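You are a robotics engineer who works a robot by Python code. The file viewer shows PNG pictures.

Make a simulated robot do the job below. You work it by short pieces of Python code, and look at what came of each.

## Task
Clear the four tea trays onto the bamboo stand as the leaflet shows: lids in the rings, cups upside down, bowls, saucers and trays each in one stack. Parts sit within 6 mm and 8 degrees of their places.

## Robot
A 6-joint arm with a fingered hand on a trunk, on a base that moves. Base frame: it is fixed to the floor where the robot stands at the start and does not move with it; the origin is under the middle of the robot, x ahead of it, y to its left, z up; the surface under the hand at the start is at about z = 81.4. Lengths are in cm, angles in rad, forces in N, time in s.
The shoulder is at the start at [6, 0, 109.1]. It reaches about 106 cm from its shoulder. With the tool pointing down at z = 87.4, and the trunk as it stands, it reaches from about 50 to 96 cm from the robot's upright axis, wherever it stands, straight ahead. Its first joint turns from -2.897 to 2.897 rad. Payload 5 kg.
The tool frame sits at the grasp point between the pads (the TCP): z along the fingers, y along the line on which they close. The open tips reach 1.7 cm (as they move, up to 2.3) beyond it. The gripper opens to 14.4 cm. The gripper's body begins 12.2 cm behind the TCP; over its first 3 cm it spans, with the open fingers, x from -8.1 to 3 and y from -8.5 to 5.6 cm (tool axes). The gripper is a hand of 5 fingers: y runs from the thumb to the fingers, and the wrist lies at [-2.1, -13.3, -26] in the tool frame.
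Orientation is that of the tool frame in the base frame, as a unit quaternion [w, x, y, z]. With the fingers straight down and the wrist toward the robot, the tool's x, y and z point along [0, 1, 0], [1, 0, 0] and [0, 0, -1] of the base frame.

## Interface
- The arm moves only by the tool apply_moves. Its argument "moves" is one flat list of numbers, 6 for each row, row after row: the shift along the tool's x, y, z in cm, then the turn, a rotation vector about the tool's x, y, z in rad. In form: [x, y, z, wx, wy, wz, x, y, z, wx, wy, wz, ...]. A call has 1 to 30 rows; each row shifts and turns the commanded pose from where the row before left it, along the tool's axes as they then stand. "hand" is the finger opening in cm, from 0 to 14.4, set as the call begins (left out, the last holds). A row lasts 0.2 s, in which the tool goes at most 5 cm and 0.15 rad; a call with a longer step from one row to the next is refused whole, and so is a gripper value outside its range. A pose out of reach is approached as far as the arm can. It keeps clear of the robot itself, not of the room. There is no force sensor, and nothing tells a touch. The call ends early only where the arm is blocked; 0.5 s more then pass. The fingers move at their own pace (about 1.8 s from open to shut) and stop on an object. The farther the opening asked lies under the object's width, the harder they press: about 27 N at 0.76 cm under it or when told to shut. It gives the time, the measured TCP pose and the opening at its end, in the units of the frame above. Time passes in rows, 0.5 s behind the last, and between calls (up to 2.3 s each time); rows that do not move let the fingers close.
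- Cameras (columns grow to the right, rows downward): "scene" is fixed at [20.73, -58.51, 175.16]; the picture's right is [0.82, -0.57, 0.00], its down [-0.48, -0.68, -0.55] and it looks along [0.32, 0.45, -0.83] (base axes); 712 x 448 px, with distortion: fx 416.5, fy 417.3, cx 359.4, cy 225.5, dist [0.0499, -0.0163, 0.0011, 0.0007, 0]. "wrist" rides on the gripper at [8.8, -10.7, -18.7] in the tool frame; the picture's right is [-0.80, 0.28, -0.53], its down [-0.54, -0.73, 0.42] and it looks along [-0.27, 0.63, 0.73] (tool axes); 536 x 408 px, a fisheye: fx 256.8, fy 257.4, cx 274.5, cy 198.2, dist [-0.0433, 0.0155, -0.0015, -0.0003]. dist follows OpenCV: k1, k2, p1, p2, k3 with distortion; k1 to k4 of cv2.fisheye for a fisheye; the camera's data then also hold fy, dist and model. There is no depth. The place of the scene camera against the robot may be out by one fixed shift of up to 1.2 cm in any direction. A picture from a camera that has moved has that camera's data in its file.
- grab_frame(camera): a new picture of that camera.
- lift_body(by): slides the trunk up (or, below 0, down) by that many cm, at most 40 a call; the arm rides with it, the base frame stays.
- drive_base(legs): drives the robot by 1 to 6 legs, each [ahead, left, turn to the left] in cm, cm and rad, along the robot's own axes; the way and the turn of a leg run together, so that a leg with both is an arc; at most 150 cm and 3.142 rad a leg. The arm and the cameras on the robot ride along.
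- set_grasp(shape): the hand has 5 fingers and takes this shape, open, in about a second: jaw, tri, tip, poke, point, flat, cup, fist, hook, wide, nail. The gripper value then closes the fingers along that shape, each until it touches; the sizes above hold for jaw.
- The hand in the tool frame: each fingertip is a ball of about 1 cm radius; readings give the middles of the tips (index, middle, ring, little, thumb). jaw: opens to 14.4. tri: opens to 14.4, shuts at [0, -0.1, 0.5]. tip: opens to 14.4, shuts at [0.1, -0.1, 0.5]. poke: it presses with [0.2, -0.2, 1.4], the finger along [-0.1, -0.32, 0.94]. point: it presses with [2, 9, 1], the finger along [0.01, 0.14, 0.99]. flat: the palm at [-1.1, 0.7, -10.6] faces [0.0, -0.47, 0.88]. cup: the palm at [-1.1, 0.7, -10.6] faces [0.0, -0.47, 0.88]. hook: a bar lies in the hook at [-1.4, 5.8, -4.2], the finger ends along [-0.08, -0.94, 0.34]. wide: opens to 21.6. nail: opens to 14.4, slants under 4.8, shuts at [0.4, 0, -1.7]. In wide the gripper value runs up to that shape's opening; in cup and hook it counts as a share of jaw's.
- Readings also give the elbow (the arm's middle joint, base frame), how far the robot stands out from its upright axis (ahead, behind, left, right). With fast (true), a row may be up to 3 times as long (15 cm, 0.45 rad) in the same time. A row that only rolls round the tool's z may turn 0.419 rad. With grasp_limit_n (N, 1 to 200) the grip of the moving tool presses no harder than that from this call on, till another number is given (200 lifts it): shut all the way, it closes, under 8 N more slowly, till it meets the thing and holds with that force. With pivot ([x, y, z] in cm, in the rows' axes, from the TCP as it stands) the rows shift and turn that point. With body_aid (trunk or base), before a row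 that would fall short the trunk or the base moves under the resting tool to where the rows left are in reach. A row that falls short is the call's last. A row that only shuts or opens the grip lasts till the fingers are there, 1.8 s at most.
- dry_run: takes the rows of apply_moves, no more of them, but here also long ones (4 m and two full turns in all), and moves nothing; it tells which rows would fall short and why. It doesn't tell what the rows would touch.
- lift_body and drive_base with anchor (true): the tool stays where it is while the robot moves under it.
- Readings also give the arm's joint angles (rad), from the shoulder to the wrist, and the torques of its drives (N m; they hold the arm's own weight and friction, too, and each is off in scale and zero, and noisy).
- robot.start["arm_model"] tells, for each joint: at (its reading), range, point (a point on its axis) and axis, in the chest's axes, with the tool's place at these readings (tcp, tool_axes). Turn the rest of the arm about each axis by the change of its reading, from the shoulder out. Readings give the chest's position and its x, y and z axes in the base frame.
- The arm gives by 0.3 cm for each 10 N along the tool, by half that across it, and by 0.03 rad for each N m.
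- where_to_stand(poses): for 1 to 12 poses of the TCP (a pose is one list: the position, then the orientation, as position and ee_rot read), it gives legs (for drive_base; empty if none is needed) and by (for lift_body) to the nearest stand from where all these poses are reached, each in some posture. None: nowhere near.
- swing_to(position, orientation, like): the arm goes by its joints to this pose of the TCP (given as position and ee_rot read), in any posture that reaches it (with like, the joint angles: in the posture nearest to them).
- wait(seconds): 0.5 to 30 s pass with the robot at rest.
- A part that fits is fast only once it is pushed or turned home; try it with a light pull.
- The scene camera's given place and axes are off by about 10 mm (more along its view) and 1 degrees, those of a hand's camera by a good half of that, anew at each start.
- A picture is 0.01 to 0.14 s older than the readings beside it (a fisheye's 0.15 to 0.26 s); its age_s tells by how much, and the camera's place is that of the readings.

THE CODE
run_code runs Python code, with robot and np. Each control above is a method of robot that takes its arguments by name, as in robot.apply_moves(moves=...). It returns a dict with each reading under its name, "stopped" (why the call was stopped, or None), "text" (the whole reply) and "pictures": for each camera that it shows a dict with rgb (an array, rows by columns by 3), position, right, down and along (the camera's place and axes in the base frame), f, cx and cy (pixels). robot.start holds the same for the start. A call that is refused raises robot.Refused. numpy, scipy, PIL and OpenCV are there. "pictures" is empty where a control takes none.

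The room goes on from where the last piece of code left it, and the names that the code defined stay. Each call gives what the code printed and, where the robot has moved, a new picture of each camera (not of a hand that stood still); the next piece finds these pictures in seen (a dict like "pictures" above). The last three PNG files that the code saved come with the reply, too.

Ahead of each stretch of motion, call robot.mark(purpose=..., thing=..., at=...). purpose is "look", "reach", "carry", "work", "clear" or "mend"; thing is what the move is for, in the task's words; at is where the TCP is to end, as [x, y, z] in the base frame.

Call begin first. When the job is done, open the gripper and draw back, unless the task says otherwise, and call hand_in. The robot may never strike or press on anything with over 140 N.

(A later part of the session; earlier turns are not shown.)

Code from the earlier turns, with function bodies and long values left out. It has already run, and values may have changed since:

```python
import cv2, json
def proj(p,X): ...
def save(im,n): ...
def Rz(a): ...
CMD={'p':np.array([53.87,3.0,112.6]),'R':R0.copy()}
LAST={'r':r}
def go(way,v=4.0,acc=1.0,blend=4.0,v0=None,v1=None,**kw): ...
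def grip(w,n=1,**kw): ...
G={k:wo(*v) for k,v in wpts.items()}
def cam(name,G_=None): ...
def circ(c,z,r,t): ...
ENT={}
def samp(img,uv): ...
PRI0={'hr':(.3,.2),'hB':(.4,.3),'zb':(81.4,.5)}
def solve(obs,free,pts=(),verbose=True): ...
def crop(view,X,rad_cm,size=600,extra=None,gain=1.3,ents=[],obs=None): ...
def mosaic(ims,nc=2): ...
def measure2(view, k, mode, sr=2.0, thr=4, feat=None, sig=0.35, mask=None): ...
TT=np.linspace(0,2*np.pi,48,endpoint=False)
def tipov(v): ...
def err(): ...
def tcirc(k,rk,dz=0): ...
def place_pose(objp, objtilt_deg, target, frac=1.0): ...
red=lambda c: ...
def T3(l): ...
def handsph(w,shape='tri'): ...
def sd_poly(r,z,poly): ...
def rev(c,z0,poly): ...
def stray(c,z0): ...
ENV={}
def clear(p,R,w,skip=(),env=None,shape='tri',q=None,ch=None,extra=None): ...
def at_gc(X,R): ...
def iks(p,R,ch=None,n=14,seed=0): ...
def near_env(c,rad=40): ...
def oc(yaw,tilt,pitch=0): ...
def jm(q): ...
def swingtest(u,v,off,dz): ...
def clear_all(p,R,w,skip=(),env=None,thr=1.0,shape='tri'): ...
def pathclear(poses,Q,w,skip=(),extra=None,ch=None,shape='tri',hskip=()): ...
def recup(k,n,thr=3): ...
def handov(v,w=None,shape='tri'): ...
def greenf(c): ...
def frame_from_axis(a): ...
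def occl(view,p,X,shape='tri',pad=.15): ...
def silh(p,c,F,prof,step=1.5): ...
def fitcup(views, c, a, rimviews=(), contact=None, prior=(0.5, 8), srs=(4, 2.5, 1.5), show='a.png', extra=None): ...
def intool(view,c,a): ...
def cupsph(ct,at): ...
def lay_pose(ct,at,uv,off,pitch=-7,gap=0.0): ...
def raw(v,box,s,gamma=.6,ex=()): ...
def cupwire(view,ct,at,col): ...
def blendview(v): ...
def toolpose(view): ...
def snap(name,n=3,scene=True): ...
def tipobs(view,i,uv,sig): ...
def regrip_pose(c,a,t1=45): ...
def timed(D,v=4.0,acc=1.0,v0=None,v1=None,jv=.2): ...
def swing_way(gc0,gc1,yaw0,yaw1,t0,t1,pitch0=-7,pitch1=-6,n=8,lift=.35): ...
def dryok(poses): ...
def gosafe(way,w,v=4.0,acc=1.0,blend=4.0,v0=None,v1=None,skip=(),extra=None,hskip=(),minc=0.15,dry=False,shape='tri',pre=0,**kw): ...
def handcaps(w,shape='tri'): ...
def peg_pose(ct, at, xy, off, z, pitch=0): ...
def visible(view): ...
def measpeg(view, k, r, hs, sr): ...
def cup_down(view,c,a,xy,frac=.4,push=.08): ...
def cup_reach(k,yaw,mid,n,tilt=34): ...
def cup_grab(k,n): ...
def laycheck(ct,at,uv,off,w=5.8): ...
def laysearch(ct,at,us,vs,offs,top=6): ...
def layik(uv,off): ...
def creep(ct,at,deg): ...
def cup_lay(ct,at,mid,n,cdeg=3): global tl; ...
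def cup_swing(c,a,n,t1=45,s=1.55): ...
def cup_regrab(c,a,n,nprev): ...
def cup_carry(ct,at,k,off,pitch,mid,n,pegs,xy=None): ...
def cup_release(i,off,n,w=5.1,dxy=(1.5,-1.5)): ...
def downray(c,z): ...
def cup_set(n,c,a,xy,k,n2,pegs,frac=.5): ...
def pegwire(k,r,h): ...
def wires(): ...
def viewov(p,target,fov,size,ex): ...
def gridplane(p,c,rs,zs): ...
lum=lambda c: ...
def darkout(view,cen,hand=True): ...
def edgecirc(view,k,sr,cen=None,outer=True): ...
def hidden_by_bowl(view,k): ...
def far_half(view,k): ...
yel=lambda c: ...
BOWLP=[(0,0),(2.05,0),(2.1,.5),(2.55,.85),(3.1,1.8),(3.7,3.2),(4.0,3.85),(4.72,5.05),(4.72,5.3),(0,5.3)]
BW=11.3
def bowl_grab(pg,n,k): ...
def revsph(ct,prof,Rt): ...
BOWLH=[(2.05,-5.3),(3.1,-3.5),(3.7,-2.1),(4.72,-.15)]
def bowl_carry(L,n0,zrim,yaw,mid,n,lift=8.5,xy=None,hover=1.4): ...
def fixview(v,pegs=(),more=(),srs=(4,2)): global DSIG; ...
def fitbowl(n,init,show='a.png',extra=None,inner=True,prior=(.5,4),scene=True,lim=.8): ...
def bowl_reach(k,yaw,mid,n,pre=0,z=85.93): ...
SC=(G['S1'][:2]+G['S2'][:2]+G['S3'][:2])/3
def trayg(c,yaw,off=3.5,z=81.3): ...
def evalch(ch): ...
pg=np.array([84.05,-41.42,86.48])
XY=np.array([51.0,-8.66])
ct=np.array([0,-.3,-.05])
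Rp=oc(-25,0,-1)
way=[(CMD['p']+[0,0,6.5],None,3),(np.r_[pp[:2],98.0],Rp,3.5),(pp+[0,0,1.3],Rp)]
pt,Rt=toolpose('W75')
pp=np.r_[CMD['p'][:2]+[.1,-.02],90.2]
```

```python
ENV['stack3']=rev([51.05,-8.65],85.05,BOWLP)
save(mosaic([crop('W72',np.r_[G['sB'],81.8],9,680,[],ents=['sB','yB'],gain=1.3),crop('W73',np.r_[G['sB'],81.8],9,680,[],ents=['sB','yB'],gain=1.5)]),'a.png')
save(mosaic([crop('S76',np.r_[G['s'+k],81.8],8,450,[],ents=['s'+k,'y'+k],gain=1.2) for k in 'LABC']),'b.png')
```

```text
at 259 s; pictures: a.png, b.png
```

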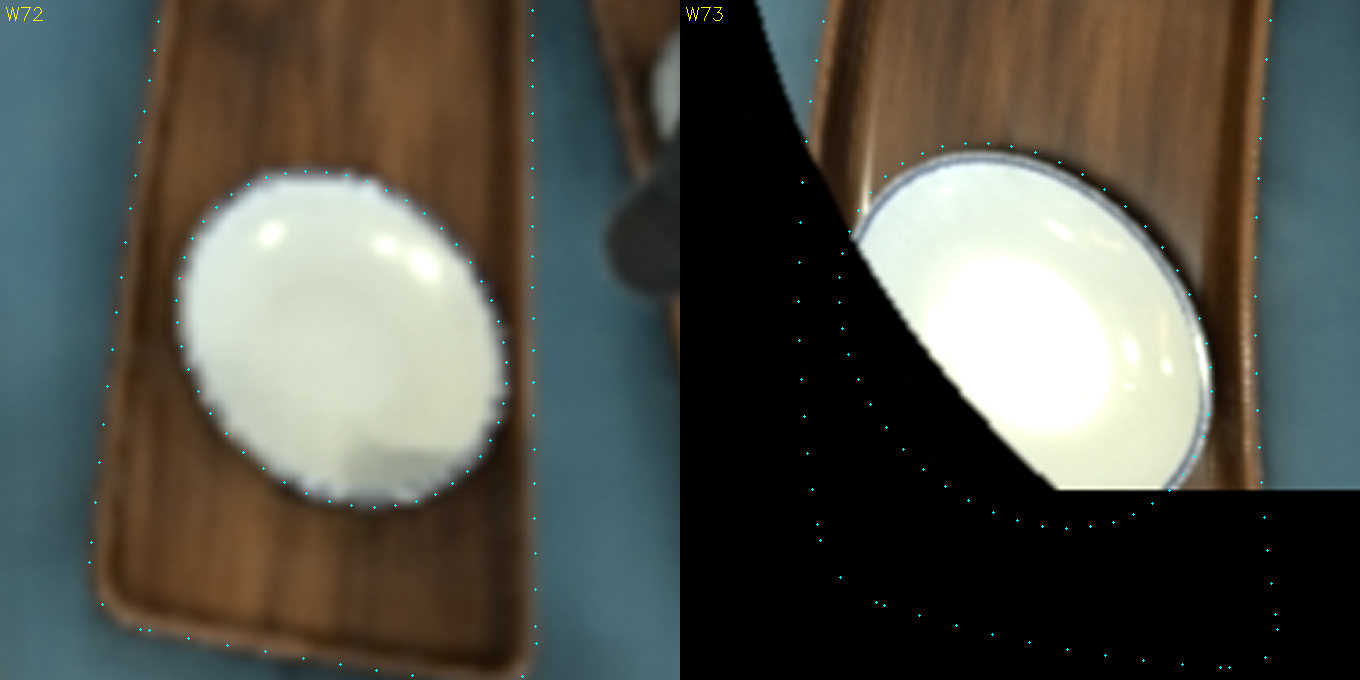

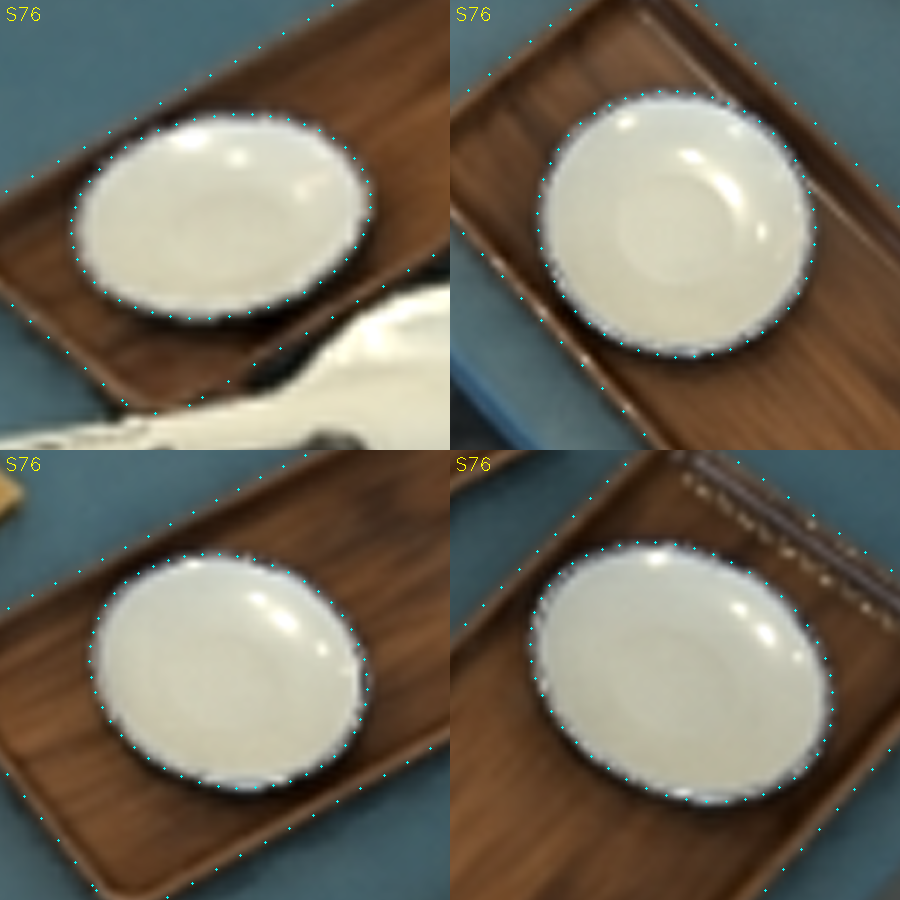

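```python
SW=11.8; ZS=81.85
for k in 'LABC':
    ax=G['y'+k][2]; row=[]
    for dy in (-40,-30,-20,-10,0,10,20,30,40):
        R=oc(ax+dy,0,-1); p=at_gc(np.r_[G['s'+k],ZS],R)+R[:,1]*.12
        c=clear(p,R,SW,skip=('s'+k,),env={kk:ENV[kk] for kk in ENV if kk not in('table',)})
        # ignore the floor: test 0.4 higher floor-free
        P,r,N=handsph(SW); X=p+P@R.T; cc=G['y'+k]; l=(X-np.r_[cc[:2],0])@Rz(cc[2]); d=np.abs(l[:,:2])-[12.2,5.1]
        o=np.linalg.norm(np.maximum(d,0),axis=1)+np.minimum(d.max(1),0)-1.55
        dd=sd_poly(o,X[:,2]-80.1,[(-.9,0),(0,1.5),(0,1.75),(-.5,1.75),(-1.25,.5),(-1.25,0)])-r
        row.append((round(ax+dy),round(dd.min(),2),c[0]))
    print(k,row)
print()
for yaw in range(-100,60,5):
    R=oc(yaw,0,-1); out=[]
    for w in (10.3,11.4):
      for z in (82.75,84.7):
        p=at_gc(np.r_[SC,z],R)+R[:,1]*.12
        out.append(clear(p,R,w,skip=('board',)))
    print(yaw,out)
```

```text
L [(-29, np.float64(-0.6), -0.6), (-19, np.float64(-0.07), -0.07), (-9, np.float64(-0.51), -0.51), (1, np.float64(-0.77), -0.77), (11, np.float64(-0.86), -0.86), (21, np.float64(-0.77), -0.77), (31, np.float64(-0.51), -0.51), (41, np.float64(-0.07), -0.07), (51, np.float64(-0.13), -0.13)]
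A [(-124, np.float64(-0.66), -0.66), (-114, np.float64(0.09), 0.09), (-104, np.float64(0.89), 0.13), (-94, np.float64(0.62), 0.13), (-84, np.float64(0.53), 0.13), (-74, np.float64(0.62), 0.13), (-64, np.float64(0.89), 0.13), (-54, np.float64(0.68), 0.13), (-44, np.float64(-0.07), -0.07)]
B [(-44, np.float64(-0.46), -0.46), (-34, np.float64(0.29), 0.13), (-24, np.float64(1.15), 0.13), (-14, np.float64(0.88), 0.13), (-4, np.float64(0.79), 0.13), (6, np.float64(0.88), 0.13), (16, np.float64(1.15), 0.13), (26, np.float64(0.48), 0.13), (36, np.float64(-0.27), -0.27)]
C [(-31, np.float64(-0.18), -0.18), (-21, np.float64(0.57), 0.13), (-11, np.float64(0.7), 0.13), (-1, np.float64(0.6), 0.13), (9, np.float64(0.69), 0.13), (19, np.float64(0.6), 0.13), (29, np.float64(0.7), 0.13), (39, np.float64(0.2), 0.13), (49, np.float64(-0.55), -0.55)]

-100 [(-0.19, 'S1', 'thumb'), (-0.19, 'S1', 'thumb'), (-0.24, 'lid4', 'thumb'), (0.06, 'S1', 'thumb')]
-95 [(0.01, 'lid4', 'thumb'), (0.33, 'S1', 'thumb'), (-0.32, 'lid4', 'thumb'), (0.53, 'stack3', 'little')]
-90 [(0.01, 'lid4', 'thumb'), (0.71, 'stack3', 'little'), (-0.33, 'lid4', 'thumb'), (0.71, 'stack3', 'little')]
-85 [(0.08, 'lid4', 'thumb'), (0.92, 'S2', 'index'), (-0.25, 'lid4', 'thumb'), (0.97, 'stack3', 'little')]
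-80 [(0.24, 'lid4', 'thumb'), (0.4, 'S2', 'index'), (-0.1, 'lid4', 'thumb'), (0.73, 'S2', 'index')]
-75 [(-0.12, 'S2', 'index'), (-0.12, 'S2', 'index'), (0.13, 'lid4', 'thumb'), (0.24, 'S2', 'index')]
-70 [(-0.63, 'S2', 'index'), (-0.63, 'S2', 'index'), (-0.19, 'S2', 'index'), (-0.19, 'S2', 'index')]
-65 [(-1.02, 'S2', 'index'), (-1.02, 'S2', 'index'), (-0.47, 'S2', 'index'), (-0.47, 'S2', 'index')]
-60 [(-0.9, 'S2', 'index'), (-0.9, 'S2', 'index'), (-0.47, 'S2', 'index'), (-0.47, 'S2', 'index')]
-55 [(-0.44, 'S2', 'index'), (-0.44, 'S2', 'index'), (-0.18, 'S2', 'index'), (-0.18, 'S2', 'index')]
-50 [(-0.38, 'S2', 'middle'), (-0.38, 'S2', 'middle'), (-0.13, 'S2', 'middle'), (-0.13, 'S2', 'middle')]
-45 [(-0.85, 'S2', 'middle'), (-0.85, 'S2', 'middle'), (-0.45, 'S2', 'middle'), (-0.45, 'S2', 'middle')]
-40 [(-1.05, 'S2', 'middle'), (-1.05, 'S2', 'middle'), (-0.5, 'S2', 'middle'), (-0.5, 'S2', 'middle')]
-35 [(-0.69, 'S2', 'middle'), (-0.69, 'S2', 'middle'), (-0.24, 'S2', 'middle'), (-0.24, 'S2', 'middle')]
-30 [(-0.2, 'S2', 'middle'), (-0.2, 'S2', 'middle'), (0.18, 'S2', 'middle'), (0.18, 'S2', 'middle')]
-25 [(0.32, 'S2', 'middle'), (0.32, 'S2', 'middle'), (0.66, 'S2', 'middle'), (0.66, 'S2', 'middle')]
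-20 [(0.85, 'S2', 'middle'), (0.85, 'S2', 'middle'), (1.17, 'S2', 'middle'), (1.17, 'S2', 'middle')]
-15 [(0.87, 'stack', 'thumb'), (0.97, 'S3', 'thumb'), (0.66, 'stack', 'thumb'), (0.74, 'stack', 'thumb')]
-10 [(0.43, 'stack', 'thumb'), (0.45, 'S3', 'thumb'), (0.18, 'stack', 'thumb'), (0.27, 'stack1', 'thumb')]
-5 [(-0.07, 'S3', 'thumb'), (-0.07, 'S3', 'thumb'), (-0.22, 'stack', 'thumb'), (-0.13, 'stack1', 'thumb')]
0 [(-0.58, 'S3', 'thumb'), (-0.58, 'S3', 'thumb'), (-0.53, 'stack', 'thumb'), (-0.44, 'stack3', 'thumb')]
5 [(-1.07, 'S3', 'thumb'), (-1.07, 'S3', 'thumb'), (-0.71, 'stack', 'thumb'), (-0.65, 'stack3', 'thumb')]
10 [(-1.17, 'S3', 'thumb'), (-1.17, 'S3', 'thumb'), (-0.83, 'stack3', 'thumb'), (-0.74, 'stack3', 'thumb')]
15 [(-0.72, 'S3', 'thumb'), (-0.72, 'S3', 'thumb'), (-0.82, 'stack3', 'thumb'), (-0.7, 'stack3', 'thumb')]
20 [(-0.51, 'stack3', 'thumb'), (-0.31, 'stack3', 'thumb'), (-0.69, 'stack3', 'thumb'), (-0.53, 'stack3', 'thumb')]
25 [(-0.27, 'stack3', 'thumb'), (-0.06, 'stack3', 'thumb'), (-0.43, 'stack3', 'thumb'), (-0.26, 'stack3', 'thumb')]
30 [(0.07, 'stack3', 'thumb'), (0.28, 'stack3', 'thumb'), (-0.07, 'stack3', 'thumb'), (0.11, 'stack3', 'thumb')]
35 [(0.49, 'stack3', 'thumb'), (0.71, 'stack3', 'thumb'), (0.37, 'stack3', 'thumb'), (0.56, 'stack3', 'thumb')]
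40 [(0.41, 'S1', 'index'), (0.41, 'S1', 'index'), (0.76, 'S1', 'index'), (0.76, 'S1', 'index')]
45 [(-0.1, 'S1', 'index'), (-0.1, 'S1', 'index'), (0.29, 'S1', 'index'), (0.29, 'S1', 'index')]
50 [(-0.59, 'S1', 'index'), (-0.59, 'S1', 'index'), (-0.13, 'S1', 'index'), (-0.13, 'S1', 'index')]
55 [(-0.95, 'S1', 'index'), (-0.95, 'S1', 'index'), (-0.41, 'S1', 'index'), (-0.41, 'S1', 'index')]
at 259 s; pictures: none, as the robot has not moved
```

```python
blue=lambda c:c[:,2]
def fitsau(n,init,show='a.png',extra=None,prior=(.5,3),scene=True,views=None):
    k='hs'; G[k]=np.r_[init,0,0][:5]; PRI0[k]=(G[k].copy(),np.array([prior[0]]*3+[prior[1]]*2))
    T72=np.linspace(0,2*np.pi,72,endpoint=False)
    ENT['hs']=dict(fn=tcirc(k,'rs'),t=T72,kind='c')
    def mk(view):
        def m(X,uv,p):
            if occl(view,p,X[None],pad=.35 if view[0]=='W' else .25)[0]: return False
            c0=proj(p,G[k][:3])[0]; n_=(uv-c0)/np.linalg.norm(uv-c0); o=samp(p['f32'],np.array([uv+n_*3.5,uv-n_*3]))
            return o[1][2]>o[0][2]*1.3 and (o[0].max()-o[0].min())>.2*o[0].max() and (o[1].max()-o[1].min())<.25*o[1].max()
        return m
    for sr in (4,2.5,1.5):
        ob=[measure2('W'+n,'hs','out-',sr,3,feat=blue,mask=mk('W'+n),sig=.5)]
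        if scene: ob.append(measure2('S'+n,'hs','out-',min(sr,2),4,feat=blue,mask=mk('S'+n),sig=.35))
        for v in views or []: ob.append(measure2(v,'hs','out-',min(sr,2),4,feat=blue,mask=mk(v),sig=.35))
        ob=[o for o in ob if o]; SD=solve(ob,[k],verbose=sr<2)
    pt,Rt=toolpose('W'+n); L=G[k].copy()
    print('saucer rim',L,SD[k],'in tool',Rt.T@(L[:3]-pt),[(o['view'],len(o['t'])) for o in ob])
    if show: save(mosaic([crop(v,L[:3],8.5,680,tipov(v)+(extra or []),ents=['hs'],obs=ob,gain=1.5 if v[0]=='W' else 1.1) for v in ['W'+n,'S'+n]]),show)
    return L
def sau_reach(k,yaw,mid,n,pre=0,off=.15,w=None):
    w=w or SW
    Rg=oc(yaw,0,-1); pg=at_gc(np.r_[G['s'+k],ZS],Rg)+Rg[:,1]*off
    robot.mark(purpose='reach',thing='saucer',at=pg.tolist())
    gosafe(mid+[(pg+[0,0,6.5],Rg,4),(pg+[0,0,2.2],Rg)],w,v=4.5,acc=1.1,hand=w,pre=pre)
    snap(n); return pg
pg=sau_reach('B',-20,[(CMD['p']+[0,0,4.5],None,3),(np.r_[62,-16.5,94],None,5)],'77')
LS=fitsau('77',np.r_[G['sB'],82.33],views=['S76'])
```

```text
rows 12 err 0.000 min|q5| 0.50 dq [0.07 0.11 0.09 0.08 0.05 0.1 ] margin [2.66 1.19 0.29 2.07 2.03 2.21] qend [ 0.2   0.4   1.66 -0.34  0.5   0.18]
clear [0.91, 1.58, 2.56, 2.39, 2.14, 2.48, 5.5, 6.91, 5.57, 3.44, 1.88, 1.27] (0.91, 'stack3', 'thumb')
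t 262.1 pos [ 72.99 -23.94  84.48] err [ 0.15  0.05 -0.12] roterr deg [-0.12  0.2  -0.21] open 11.86 stopped None ch [-0.86, -9.9, 95.06]
  tips [[1.21, 6.94, 0.59], [-1.25, 6.95, 0.62], [-3.52, -0.92, -7.85], [-5.23, -1.18, -8.62], [0.03, -7.0, 0.6]] q [0.206, 0.398, 0.0, 1.663, -0.342, 0.501, 0.182] tau [1.09, -23.66, -0.41, -11.79, -0.14, -2.69, -0.14]
S76 72 rms 0.43; S77 29 rms 0.29; W77 40 rms 0.60; 
saucer rim [ 72.76 -23.99  82.29  -0.57   1.41] [0.02 0.01 0.03 0.26 0.25] in tool [-0.12 -0.23  2.18] [('W77', 40), ('S77', 29), ('S76', 72)]
at 262 s; pictures: scene, wrist, a.png
```

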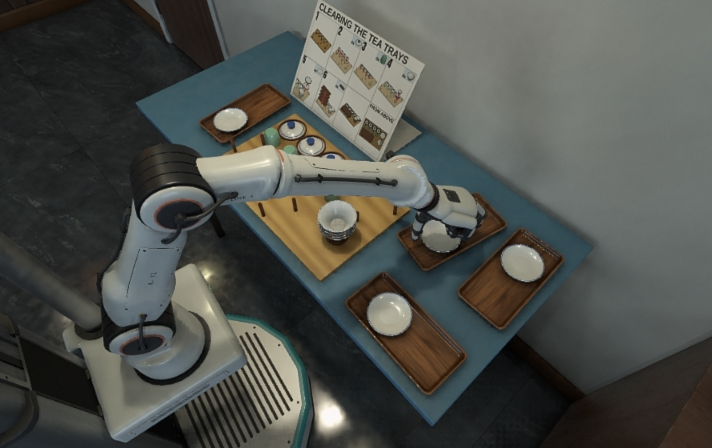

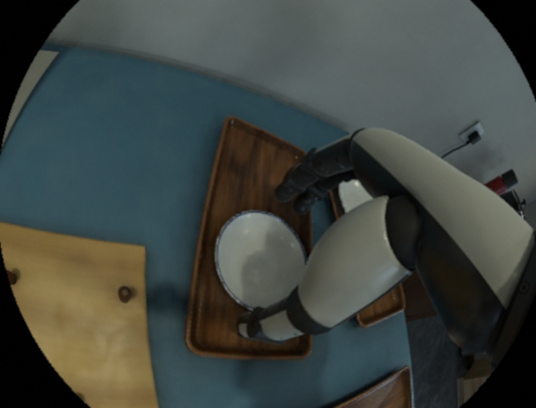

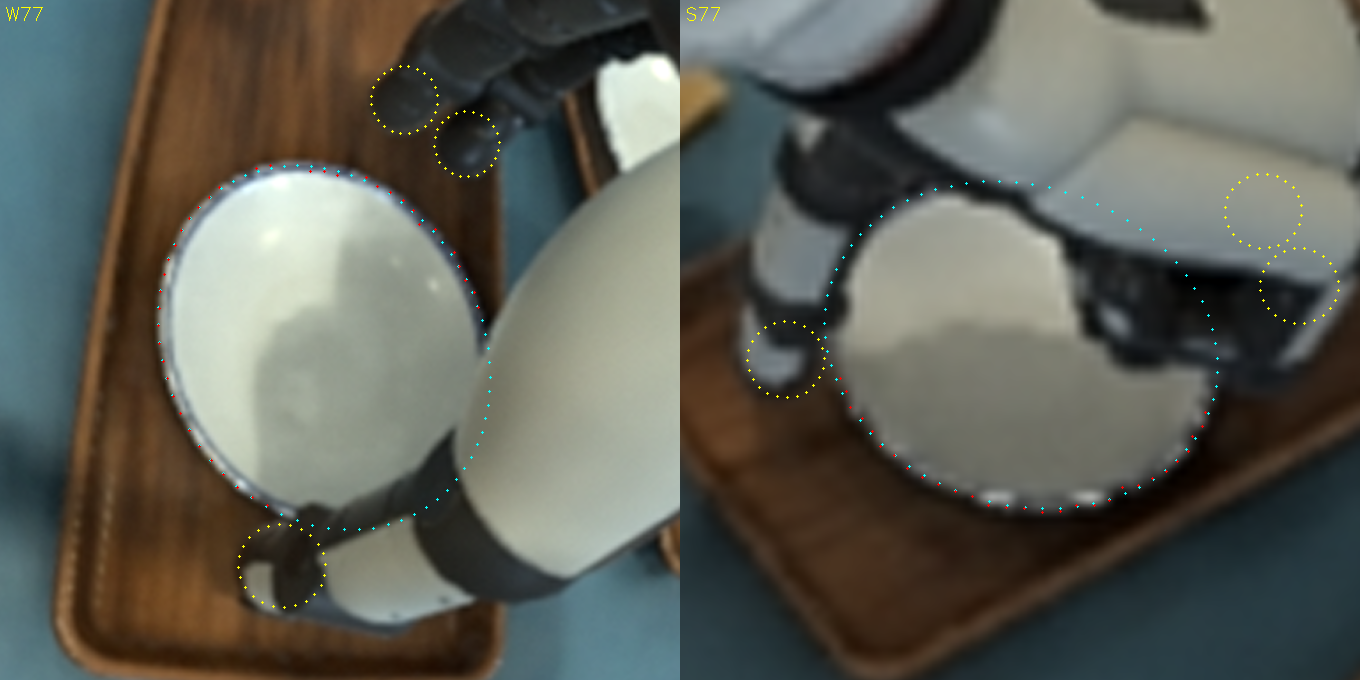

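```python
pg=np.array([72.9,-24.02,82.38])
go([(pg-err()*[.8,.3,.8],None)],v=2,acc=.6)
print(LAST['r']['position'])
grip(0.0,1,grasp_limit_n=8)
snap('78')
LS=fitsau('78',np.r_[72.76,-23.99,82.3])
```

```text
rows 4 err 0.000 min|q5| 0.45 dq [0.   0.01 0.01 0.   0.02 0.01] margin [2.65 1.64 0.88 2.52 2.36 2.79] qend [ 0.21  0.42  1.69 -0.35  0.45  0.22]
t 263.2 pos [ 72.77 -23.96  82.47] err [-0.01  0.08 -0.01] roterr deg [ 0.04  0.17 -0.2 ] open 11.86 stopped None ch [-0.86, -9.9, 95.06]
  tips [[1.21, 6.94, 0.59], [-1.25, 6.95, 0.62], [-3.52, -0.92, -7.85], [-5.23, -1.18, -8.62], [0.03, -7.0, 0.6]] q [0.204, 0.417, 0.0, 1.689, -0.354, 0.45, 0.225] tau [1.08, -24.25, -0.88, -11.27, -0.2, -2.74, -0.07]
[72.77, -23.96, 82.47]
t 264.9 pos [ 72.77 -23.97  82.47] err [-0.01  0.07 -0.01] roterr deg [-0.12  0.2  -0.21] open 9.41 stopped None ch [-0.86, -9.9, 95.05]
  tips [[1.32, 5.49, 0.63], [-1.22, 5.65, 0.55], [-3.48, -0.95, -8.47], [-5.11, -1.01, -9.34], [0.1, -6.09, 0.4]] q [0.204, 0.417, 0.0, 1.689, -0.354, 0.45, 0.225] tau [0.13, -25.01, -0.76, -12.14, -0.14, -2.91, -0.08]
S78 22 rms 0.21; W78 32 rms 0.16; 
saucer rim [ 72.49 -23.89  82.59  -0.67   0.48] [0.03 0.02 0.05 0.44 0.33] in tool [-0.04 -0.3  -0.17] [('W78', 32), ('S78', 22)]
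at 265 s; pictures: scene, wrist, a.png
```

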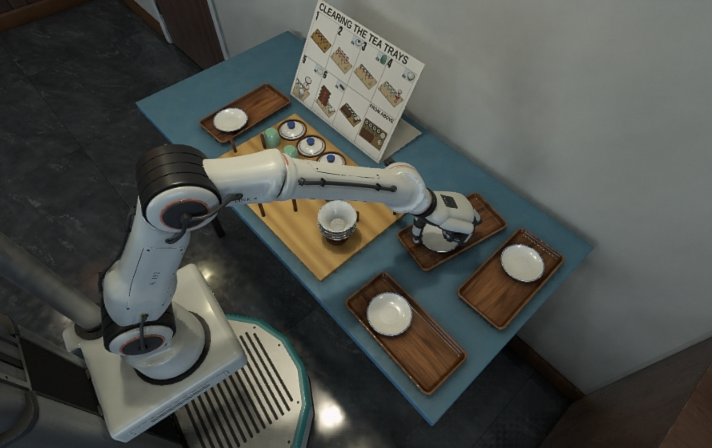

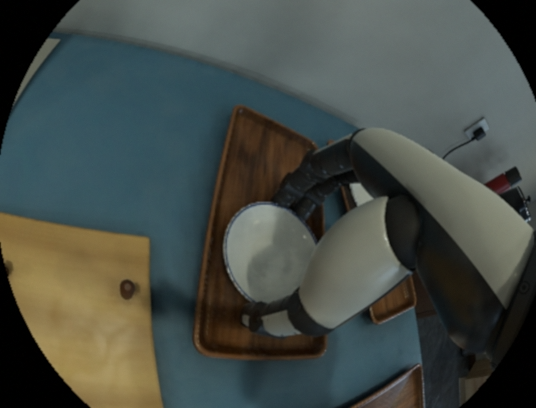

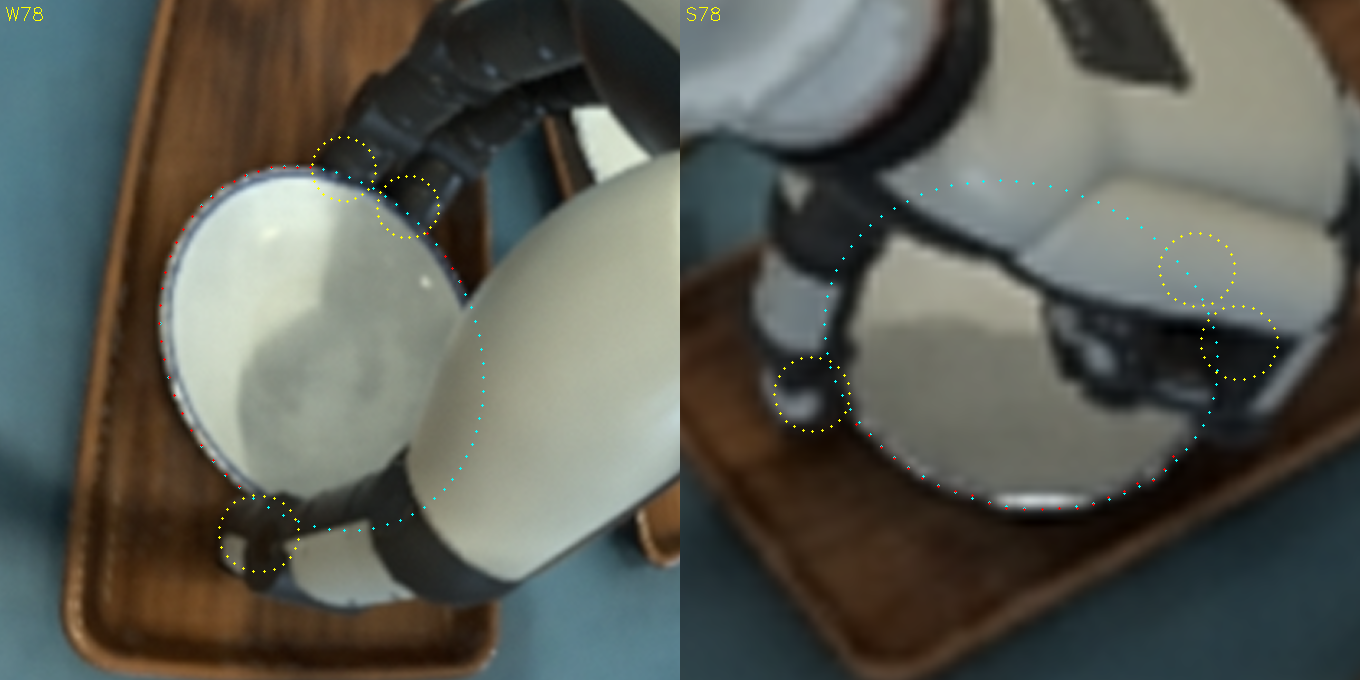

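```python
SAUH=[(2.3,-1.72),(3.8,-.9),(5.26,-.15)]
def sau_carry(ct,mid,n,lift=6.5,zr=86.3,yaw=-19,ztop=None):
    Rp=oc(yaw,0,-1); pp=np.r_[SC,zr]-Rp@ct
    robot.mark(purpose='carry',thing='saucer',at=(pp-[0,0,3]).tolist())
    way=[(CMD['p']+[0,0,lift],None,3)]+mid+[(np.r_[pp[:2],ztop or max(CMD['p'][2]+lift,zr+2.5)],Rp,2),(pp,Rp)]
    gosafe(way,9.9,v=3.6,acc=.7,extra=revsph(ct,SAUH,Rp))
    snap(n,4); fixview('W'+n,pegs=()); pt,Rt=toolpose('W'+n)
    return fitsau(n,pt+Rt@ct,extra=[(circ(SC,85.2,5.55,TT),(255,0,255))])
del ENV['sB']
ct=np.array([-.04,-.28,-.15])
LS2=sau_carry(ct,[],'79')
```

```text
rows 13 err 0.000 min|q5| 0.45 dq [0.06 0.05 0.07 0.07 0.05 0.1 ] margin [2.65 1.57 0.58 2.11 2.23 2.23] qend [-0.12  0.13  1.98 -0.75  0.57  0.77]
clear [0.72, 1.82, 3.52, 5.26, 5.7, 5.12, 4.6, 3.31, 2.03, 1.65, 1.61, 1.19, 1.02] (0.72, 'yB', 'thumb')
held  [0.8, 1.9, 3.6, 5.75, 5.71, 3.97, 2.43, 2.26, 2.15, 3.05, 2.45, 1.42, 0.93] (0.8, 'yB')
t 268.0 pos [64.01 -6.75 86.26] err [-0.02  0.09  0.11] roterr deg [0.1  0.08 0.04] open 9.26 stopped None ch [-0.9, -9.86, 95.06]
  tips [[1.32, 5.49, 0.63], [-1.13, 5.36, 0.52], [-3.47, -0.76, -9.27], [-5.2, -0.68, -10.03], [0.03, -5.98, 0.37]] q [-0.124, 0.127, 0.0, 1.983, -0.747, 0.578, 0.761] tau [0.54, -18.27, -1.31, -10.96, -0.68, -2.21, 0.01]
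W79 115 rms 0.27; 
W79 [-0.02  0.02  0.04  0.1   0.06  0.02] tool shift [ 0.05 -0.02 -0.02] [('T2', 1), ('S1', 4), ('C1C2', 13), ('C2C3', 1), ('L3', 48), ('L4', 48)]
S79 21 rms 0.51; W79 33 rms 0.40; 
saucer rim [63.63 -6.57 86.56 -3.09  4.06] [0.04 0.03 0.06 0.49 0.33] in tool [ 0.06 -0.45 -0.37] [('W79', 33), ('S79', 21)]
at 268 s; pictures: scene, wrist, a.png
```

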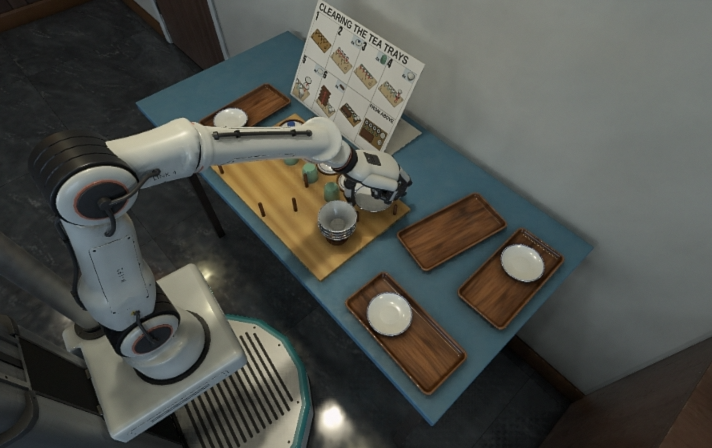

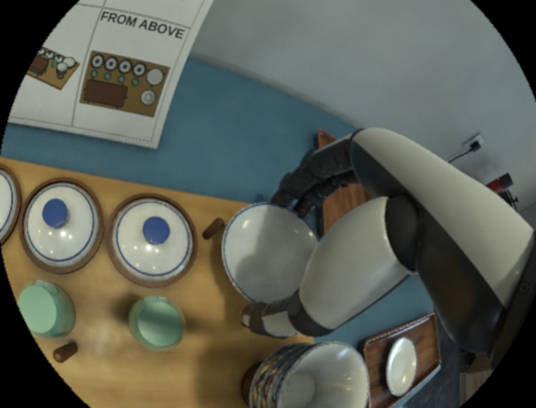

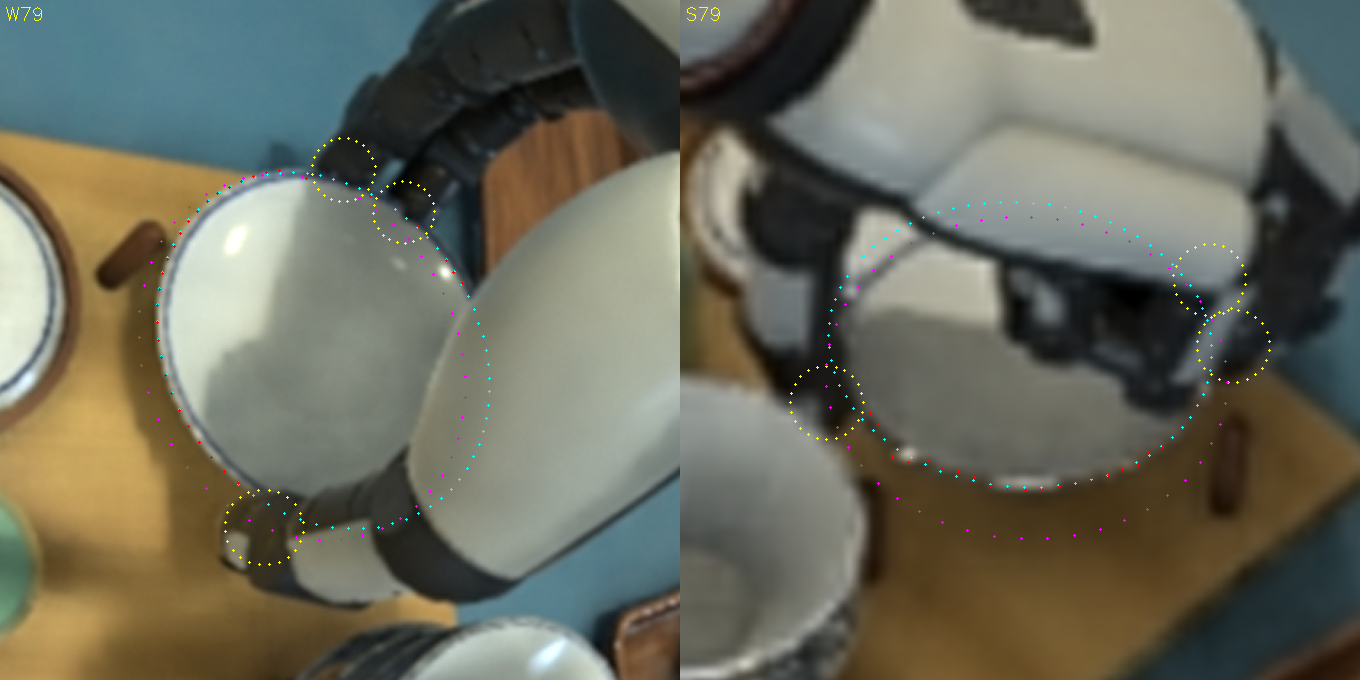

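```python
def rawcrop(v,x0,y0,x1,y1,s=5,gain=1.4):
    im=np.clip(cam(v)['f32']*gain,0,255).astype(np.uint8)[y0:y1,x0:x1]
    return cv2.resize(im,None,fx=s,fy=s,interpolation=cv2.INTER_CUBIC)
save(np.concatenate([rawcrop('W78',205,180,335,340),rawcrop('W79',205,180,335,340)],1),'a.png')
save(rawcrop('S79',335,160,420,230,s=12,gain=1.2),'b.png')
```

```text
at 268 s; pictures: a.png, b.png
```

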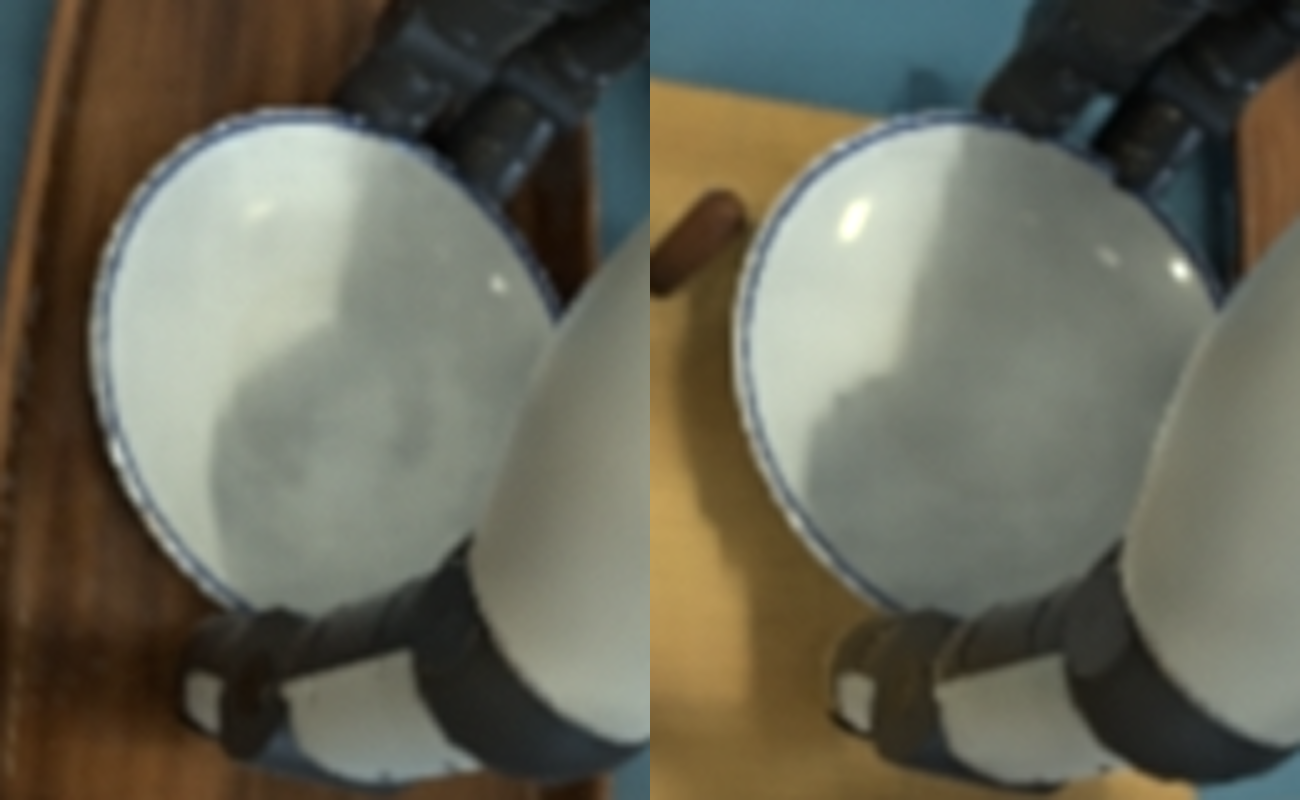

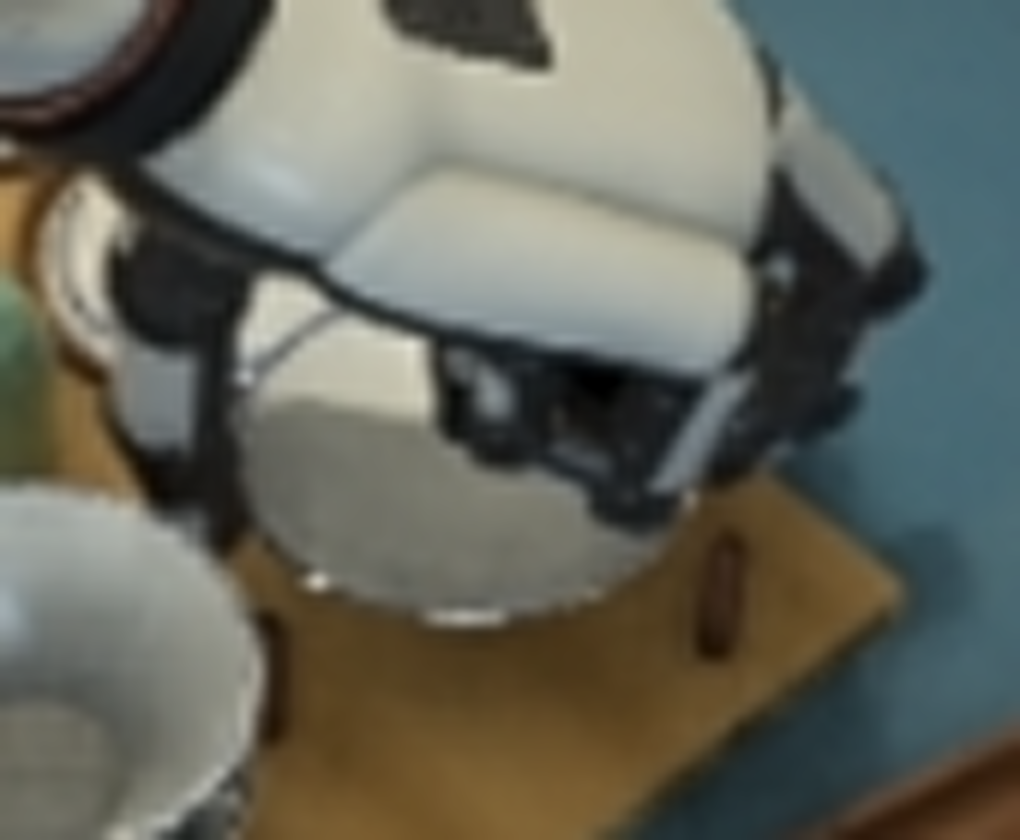

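```python
G['rbl']=np.array([5.08])
T72=np.linspace(0,2*np.pi,72,endpoint=False)
ENT['hsb']=dict(fn=tcirc('hs','rbl',0.0),t=T72,kind='c')
def sauobs(n,sr,scene=True):
    def mk(view):
        def m(X,uv,p):
            if occl(view,p,X[None],pad=.35 if view[0]=='W' else .25)[0]: return False
            c0=proj(p,G['hs'][:3])[0]; n_=(uv-c0)/np.linalg.norm(uv-c0); o=samp(p['f32'],np.array([uv+n_*3.5,uv-n_*3]))
            return o[1][2]>o[0][2]*1.3 and (o[0].max()-o[0].min())>.2*o[0].max() and (o[1].max()-o[1].min())<.25*o[1].max()
        return m
    def mb(view):
        def m(X,uv,p):
            if occl(view,p,X[None],pad=.3 if view[0]=='W' else .1)[0]: return False
            c0=proj(p,G['hs'][:3])[0]; n_=(uv-c0)/np.linalg.norm(uv-c0); o=samp(p['f32'],np.array([uv+n_*3.5,uv-n_*3]))
            ok=(o[1].max()-o[1].min())<.25*o[1].max()
            return ok and (view[0]=='W' or ((o[0].max()-o[0].min())<.25*o[0].max() and o[0].min()>110))
        return m
    ob=[measure2('W'+n,'hsb','dark',sr,2.5,feat=lambda c:c[:,0]-.75*c[:,2],mask=mb('W'+n),sig=.35)]
    if scene:
        ob.append(measure2('S'+n,'hs','out-',min(sr,2),4,feat=blue,mask=mk('S'+n),sig=.35))
        ob.append(measure2('S'+n,'hsb','dark',min(sr,3),6,feat=red,mask=mb('S'+n),sig=.3))
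    return [o for o in ob if o]
def fitsau(n,init,show='a.png',extra=None,prior=(.5,8),scene=True,free=()):
    k='hs'; G[k]=np.r_[init,0,0][:5]; PRI0[k]=(G[k].copy(),np.array([prior[0]]*3+[prior[1]]*2))
    for sr in (4,2.5,1.5):
        ob=sauobs(n,sr,scene); SD=solve(ob,[k]+list(free),verbose=sr<2)
    pt,Rt=toolpose('W'+n); L=G[k].copy()
    print('saucer rim',L,SD[k],'in tool',Rt.T@(L[:3]-pt),'tilt in tool',Rt.T@np.r_[L[3:],0],[(o['view'],o['ent'],len(o['t'])) for o in ob])
    if show: save(mosaic([crop(v,L[:3],8.5,680,tipov(v)+(extra or []),ents=['hs'],obs=ob,gain=1.5 if v[0]=='W' else 1.1) for v in ['W'+n,'S'+n]]),show)
    return L
fitsau('77',np.r_[72.76,-23.99,82.3,0,0],show='b.png',prior=(.05,.1),free=['rbl']); print(G['rbl'])
fitsau('78',np.r_[72.5,-23.9,82.5,0,0],show=None)
LS2=fitsau('79',np.r_[63.7,-6.6,86.5,-7,4],extra=[(circ(SC,85.2,5.55,TT),(255,0,255))])
```

```text
S77 32 rms 0.40; W77 51 rms 0.17; 
saucer rim [ 72.82 -23.99  82.31   0.02  -0.02] [0.01 0.01 0.02 0.09 0.1 ] in tool [-0.1  -0.17  2.16] tilt in tool [-0.01  0.02  0.  ] [('W77', 'hsb', 51), ('S77', 'hs', 29), ('S77', 'hsb', 3)]
[5.03]
S78 22 rms 0.21; W78 43 rms 0.21; 
saucer rim [ 72.49 -23.89  82.6   -0.29   0.67] [0.03 0.02 0.04 0.31 0.23] in tool [-0.04 -0.3  -0.18] tilt in tool [ 0.53 -0.51 -0.01] [('W78', 'hsb', 43), ('S78', 'hs', 22)]
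S79 26 rms 0.41; W79 43 rms 0.18; 
saucer rim [63.81 -6.72 86.44 -6.58  2.15] [0.02 0.01 0.03 0.26 0.24] in tool [-0.02 -0.23 -0.24] tilt in tool [-0.1  -6.92 -0.12] [('W79', 'hsb', 43), ('S79', 'hs', 22), ('S79', 'hsb', 4)]
at 268 s; pictures: b.png, a.png
```

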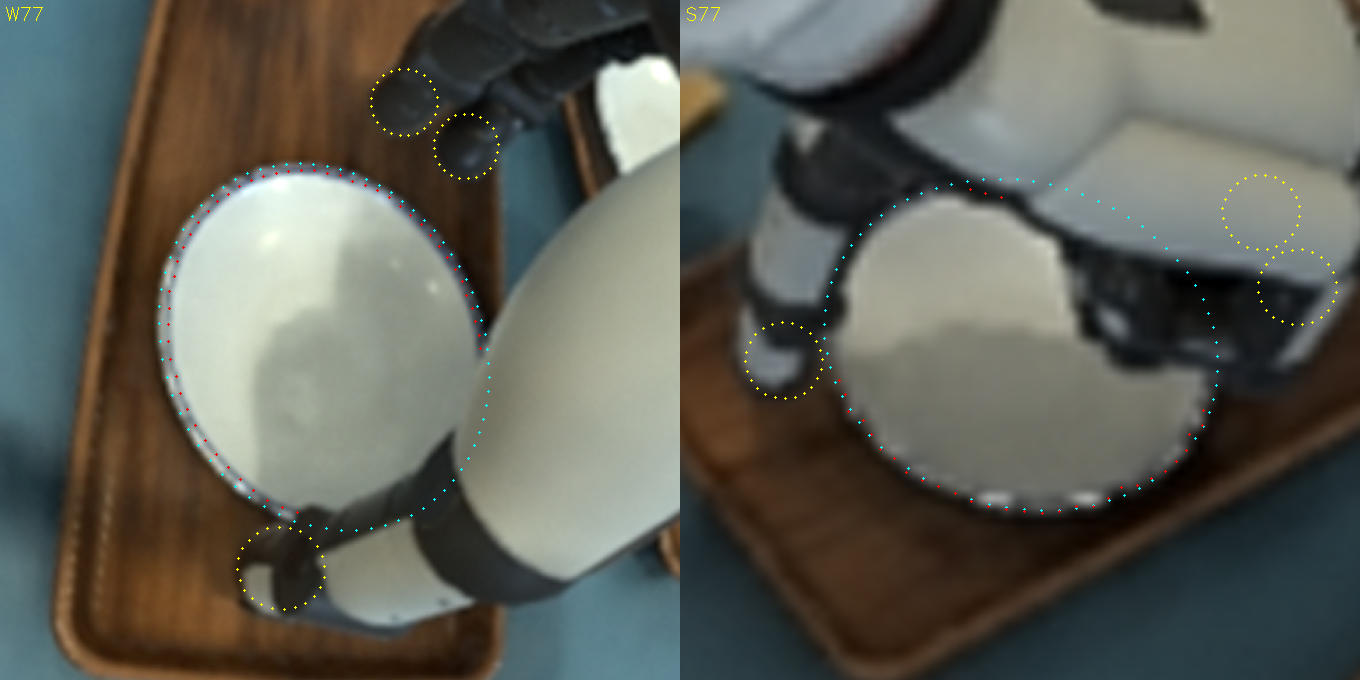

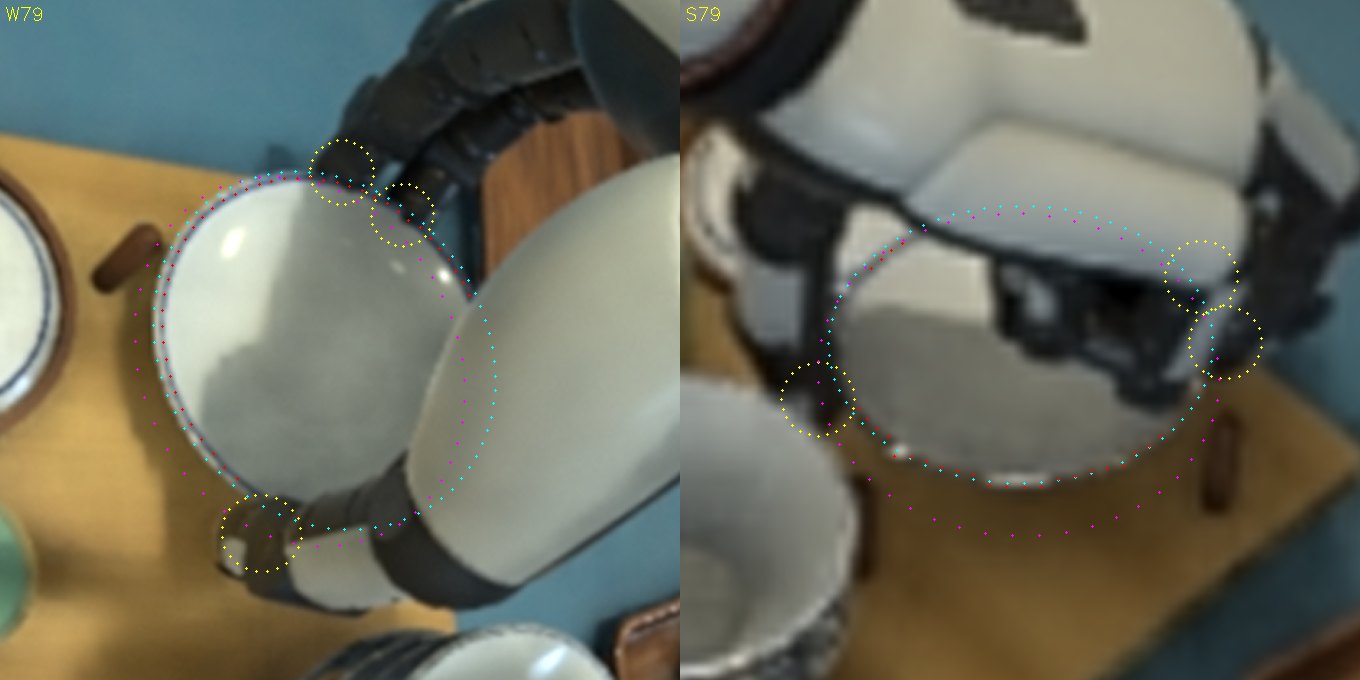

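```python
pp,Rp=place_pose(LS2[:3],LS2[3:],np.r_[SC,83.32],frac=.55)
pt,Rt=toolpose('W79'); ct=Rt.T@(LS2[:3]-pt)
print(pp,clear_all(pp,Rp,9.6,thr=1.3),clear_all(pp,Rp,11.3,thr=1.3))
pm=np.r_[pp[:2],85.2]
gosafe([(pm,Rp,.5),(pp,Rp)],9.6,v=1.0,acc=.5,skip=('board',))
snap('80',4); fixview('W80',pegs=()); pt,Rt=toolpose('W80')
LS3=fitsau('80',np.r_[pt+Rt@ct,-3,1],extra=[(circ(SC,83.13,5.26,TT),(255,0,255))])
```

```text
[63.98 -6.9  83.04] [(-0.07, 'board', 'thumb'), (0.85, 'S2', 'middle'), (1.14, 'stack3', 'thumb'), (1.2, 'stack2', 'thumb'), (1.25, 'S3', 'thumb'), (1.26, 'stack', 'thumb'), (1.26, 'stack1', 'thumb'), (1.29, 'table', 'thumb')] [(-0.08, 'board', 'thumb'), (0.96, 'stack3', 'thumb'), (0.97, 'stack', 'thumb'), (1.0, 'stack1', 'thumb'), (1.0, 'stack2', 'thumb'), (1.28, 'table', 'thumb')]
rows 6 err 0.000 min|q5| 0.43 dq [0.01 0.01 0.02 0.04 0.04 0.03] margin [2.74 1.59 0.52 2.12 2.28 2.17] qend [-0.09  0.15  2.04 -0.7   0.43  0.83]
clear [0.91, 0.87, 0.85, 0.85, 0.85, 0.85] (0.85, 'S2', 'middle')
t 269.5 pos [64.04 -6.75 83.04] err [0.06 0.15 0.  ] roterr deg [-0.09  0.19  0.23] open 9.17 stopped None ch [-0.9, -9.86, 95.06]
  tips [[1.28, 5.42, 0.6], [-1.21, 5.36, 0.58], [-3.47, -0.76, -9.27], [-5.2, -0.68, -10.03], [0.03, -5.98, 0.37]] q [-0.089, 0.154, 0.0, 2.039, -0.696, 0.431, 0.82] tau [0.64, -17.33, -0.84, -10.77, -0.43, -2.06, -0.11]
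W80 112 rms 0.28; 
W80 [ 0.22  0.03 -0.26  0.15 -0.07  0.11] tool shift [-0.11 -0.05  0.29] [('S1', 2), ('C1C2', 14), ('C2C3', 1), ('L3', 47), ('L4', 48)]
S80 20 rms 0.46; W80 43 rms 0.18; 
saucer rim [63.68 -6.79 83.61 -3.    1.3 ] [0.03 0.02 0.05 0.38 0.24] in tool [-0.06 -0.22 -0.26] tilt in tool [ 0.26 -3.26 -0.03] [('W80', 'hsb', 43), ('S80', 'hs', 17), ('S80', 'hsb', 3)]
at 269 s; pictures: scene, wrist, a.png
```

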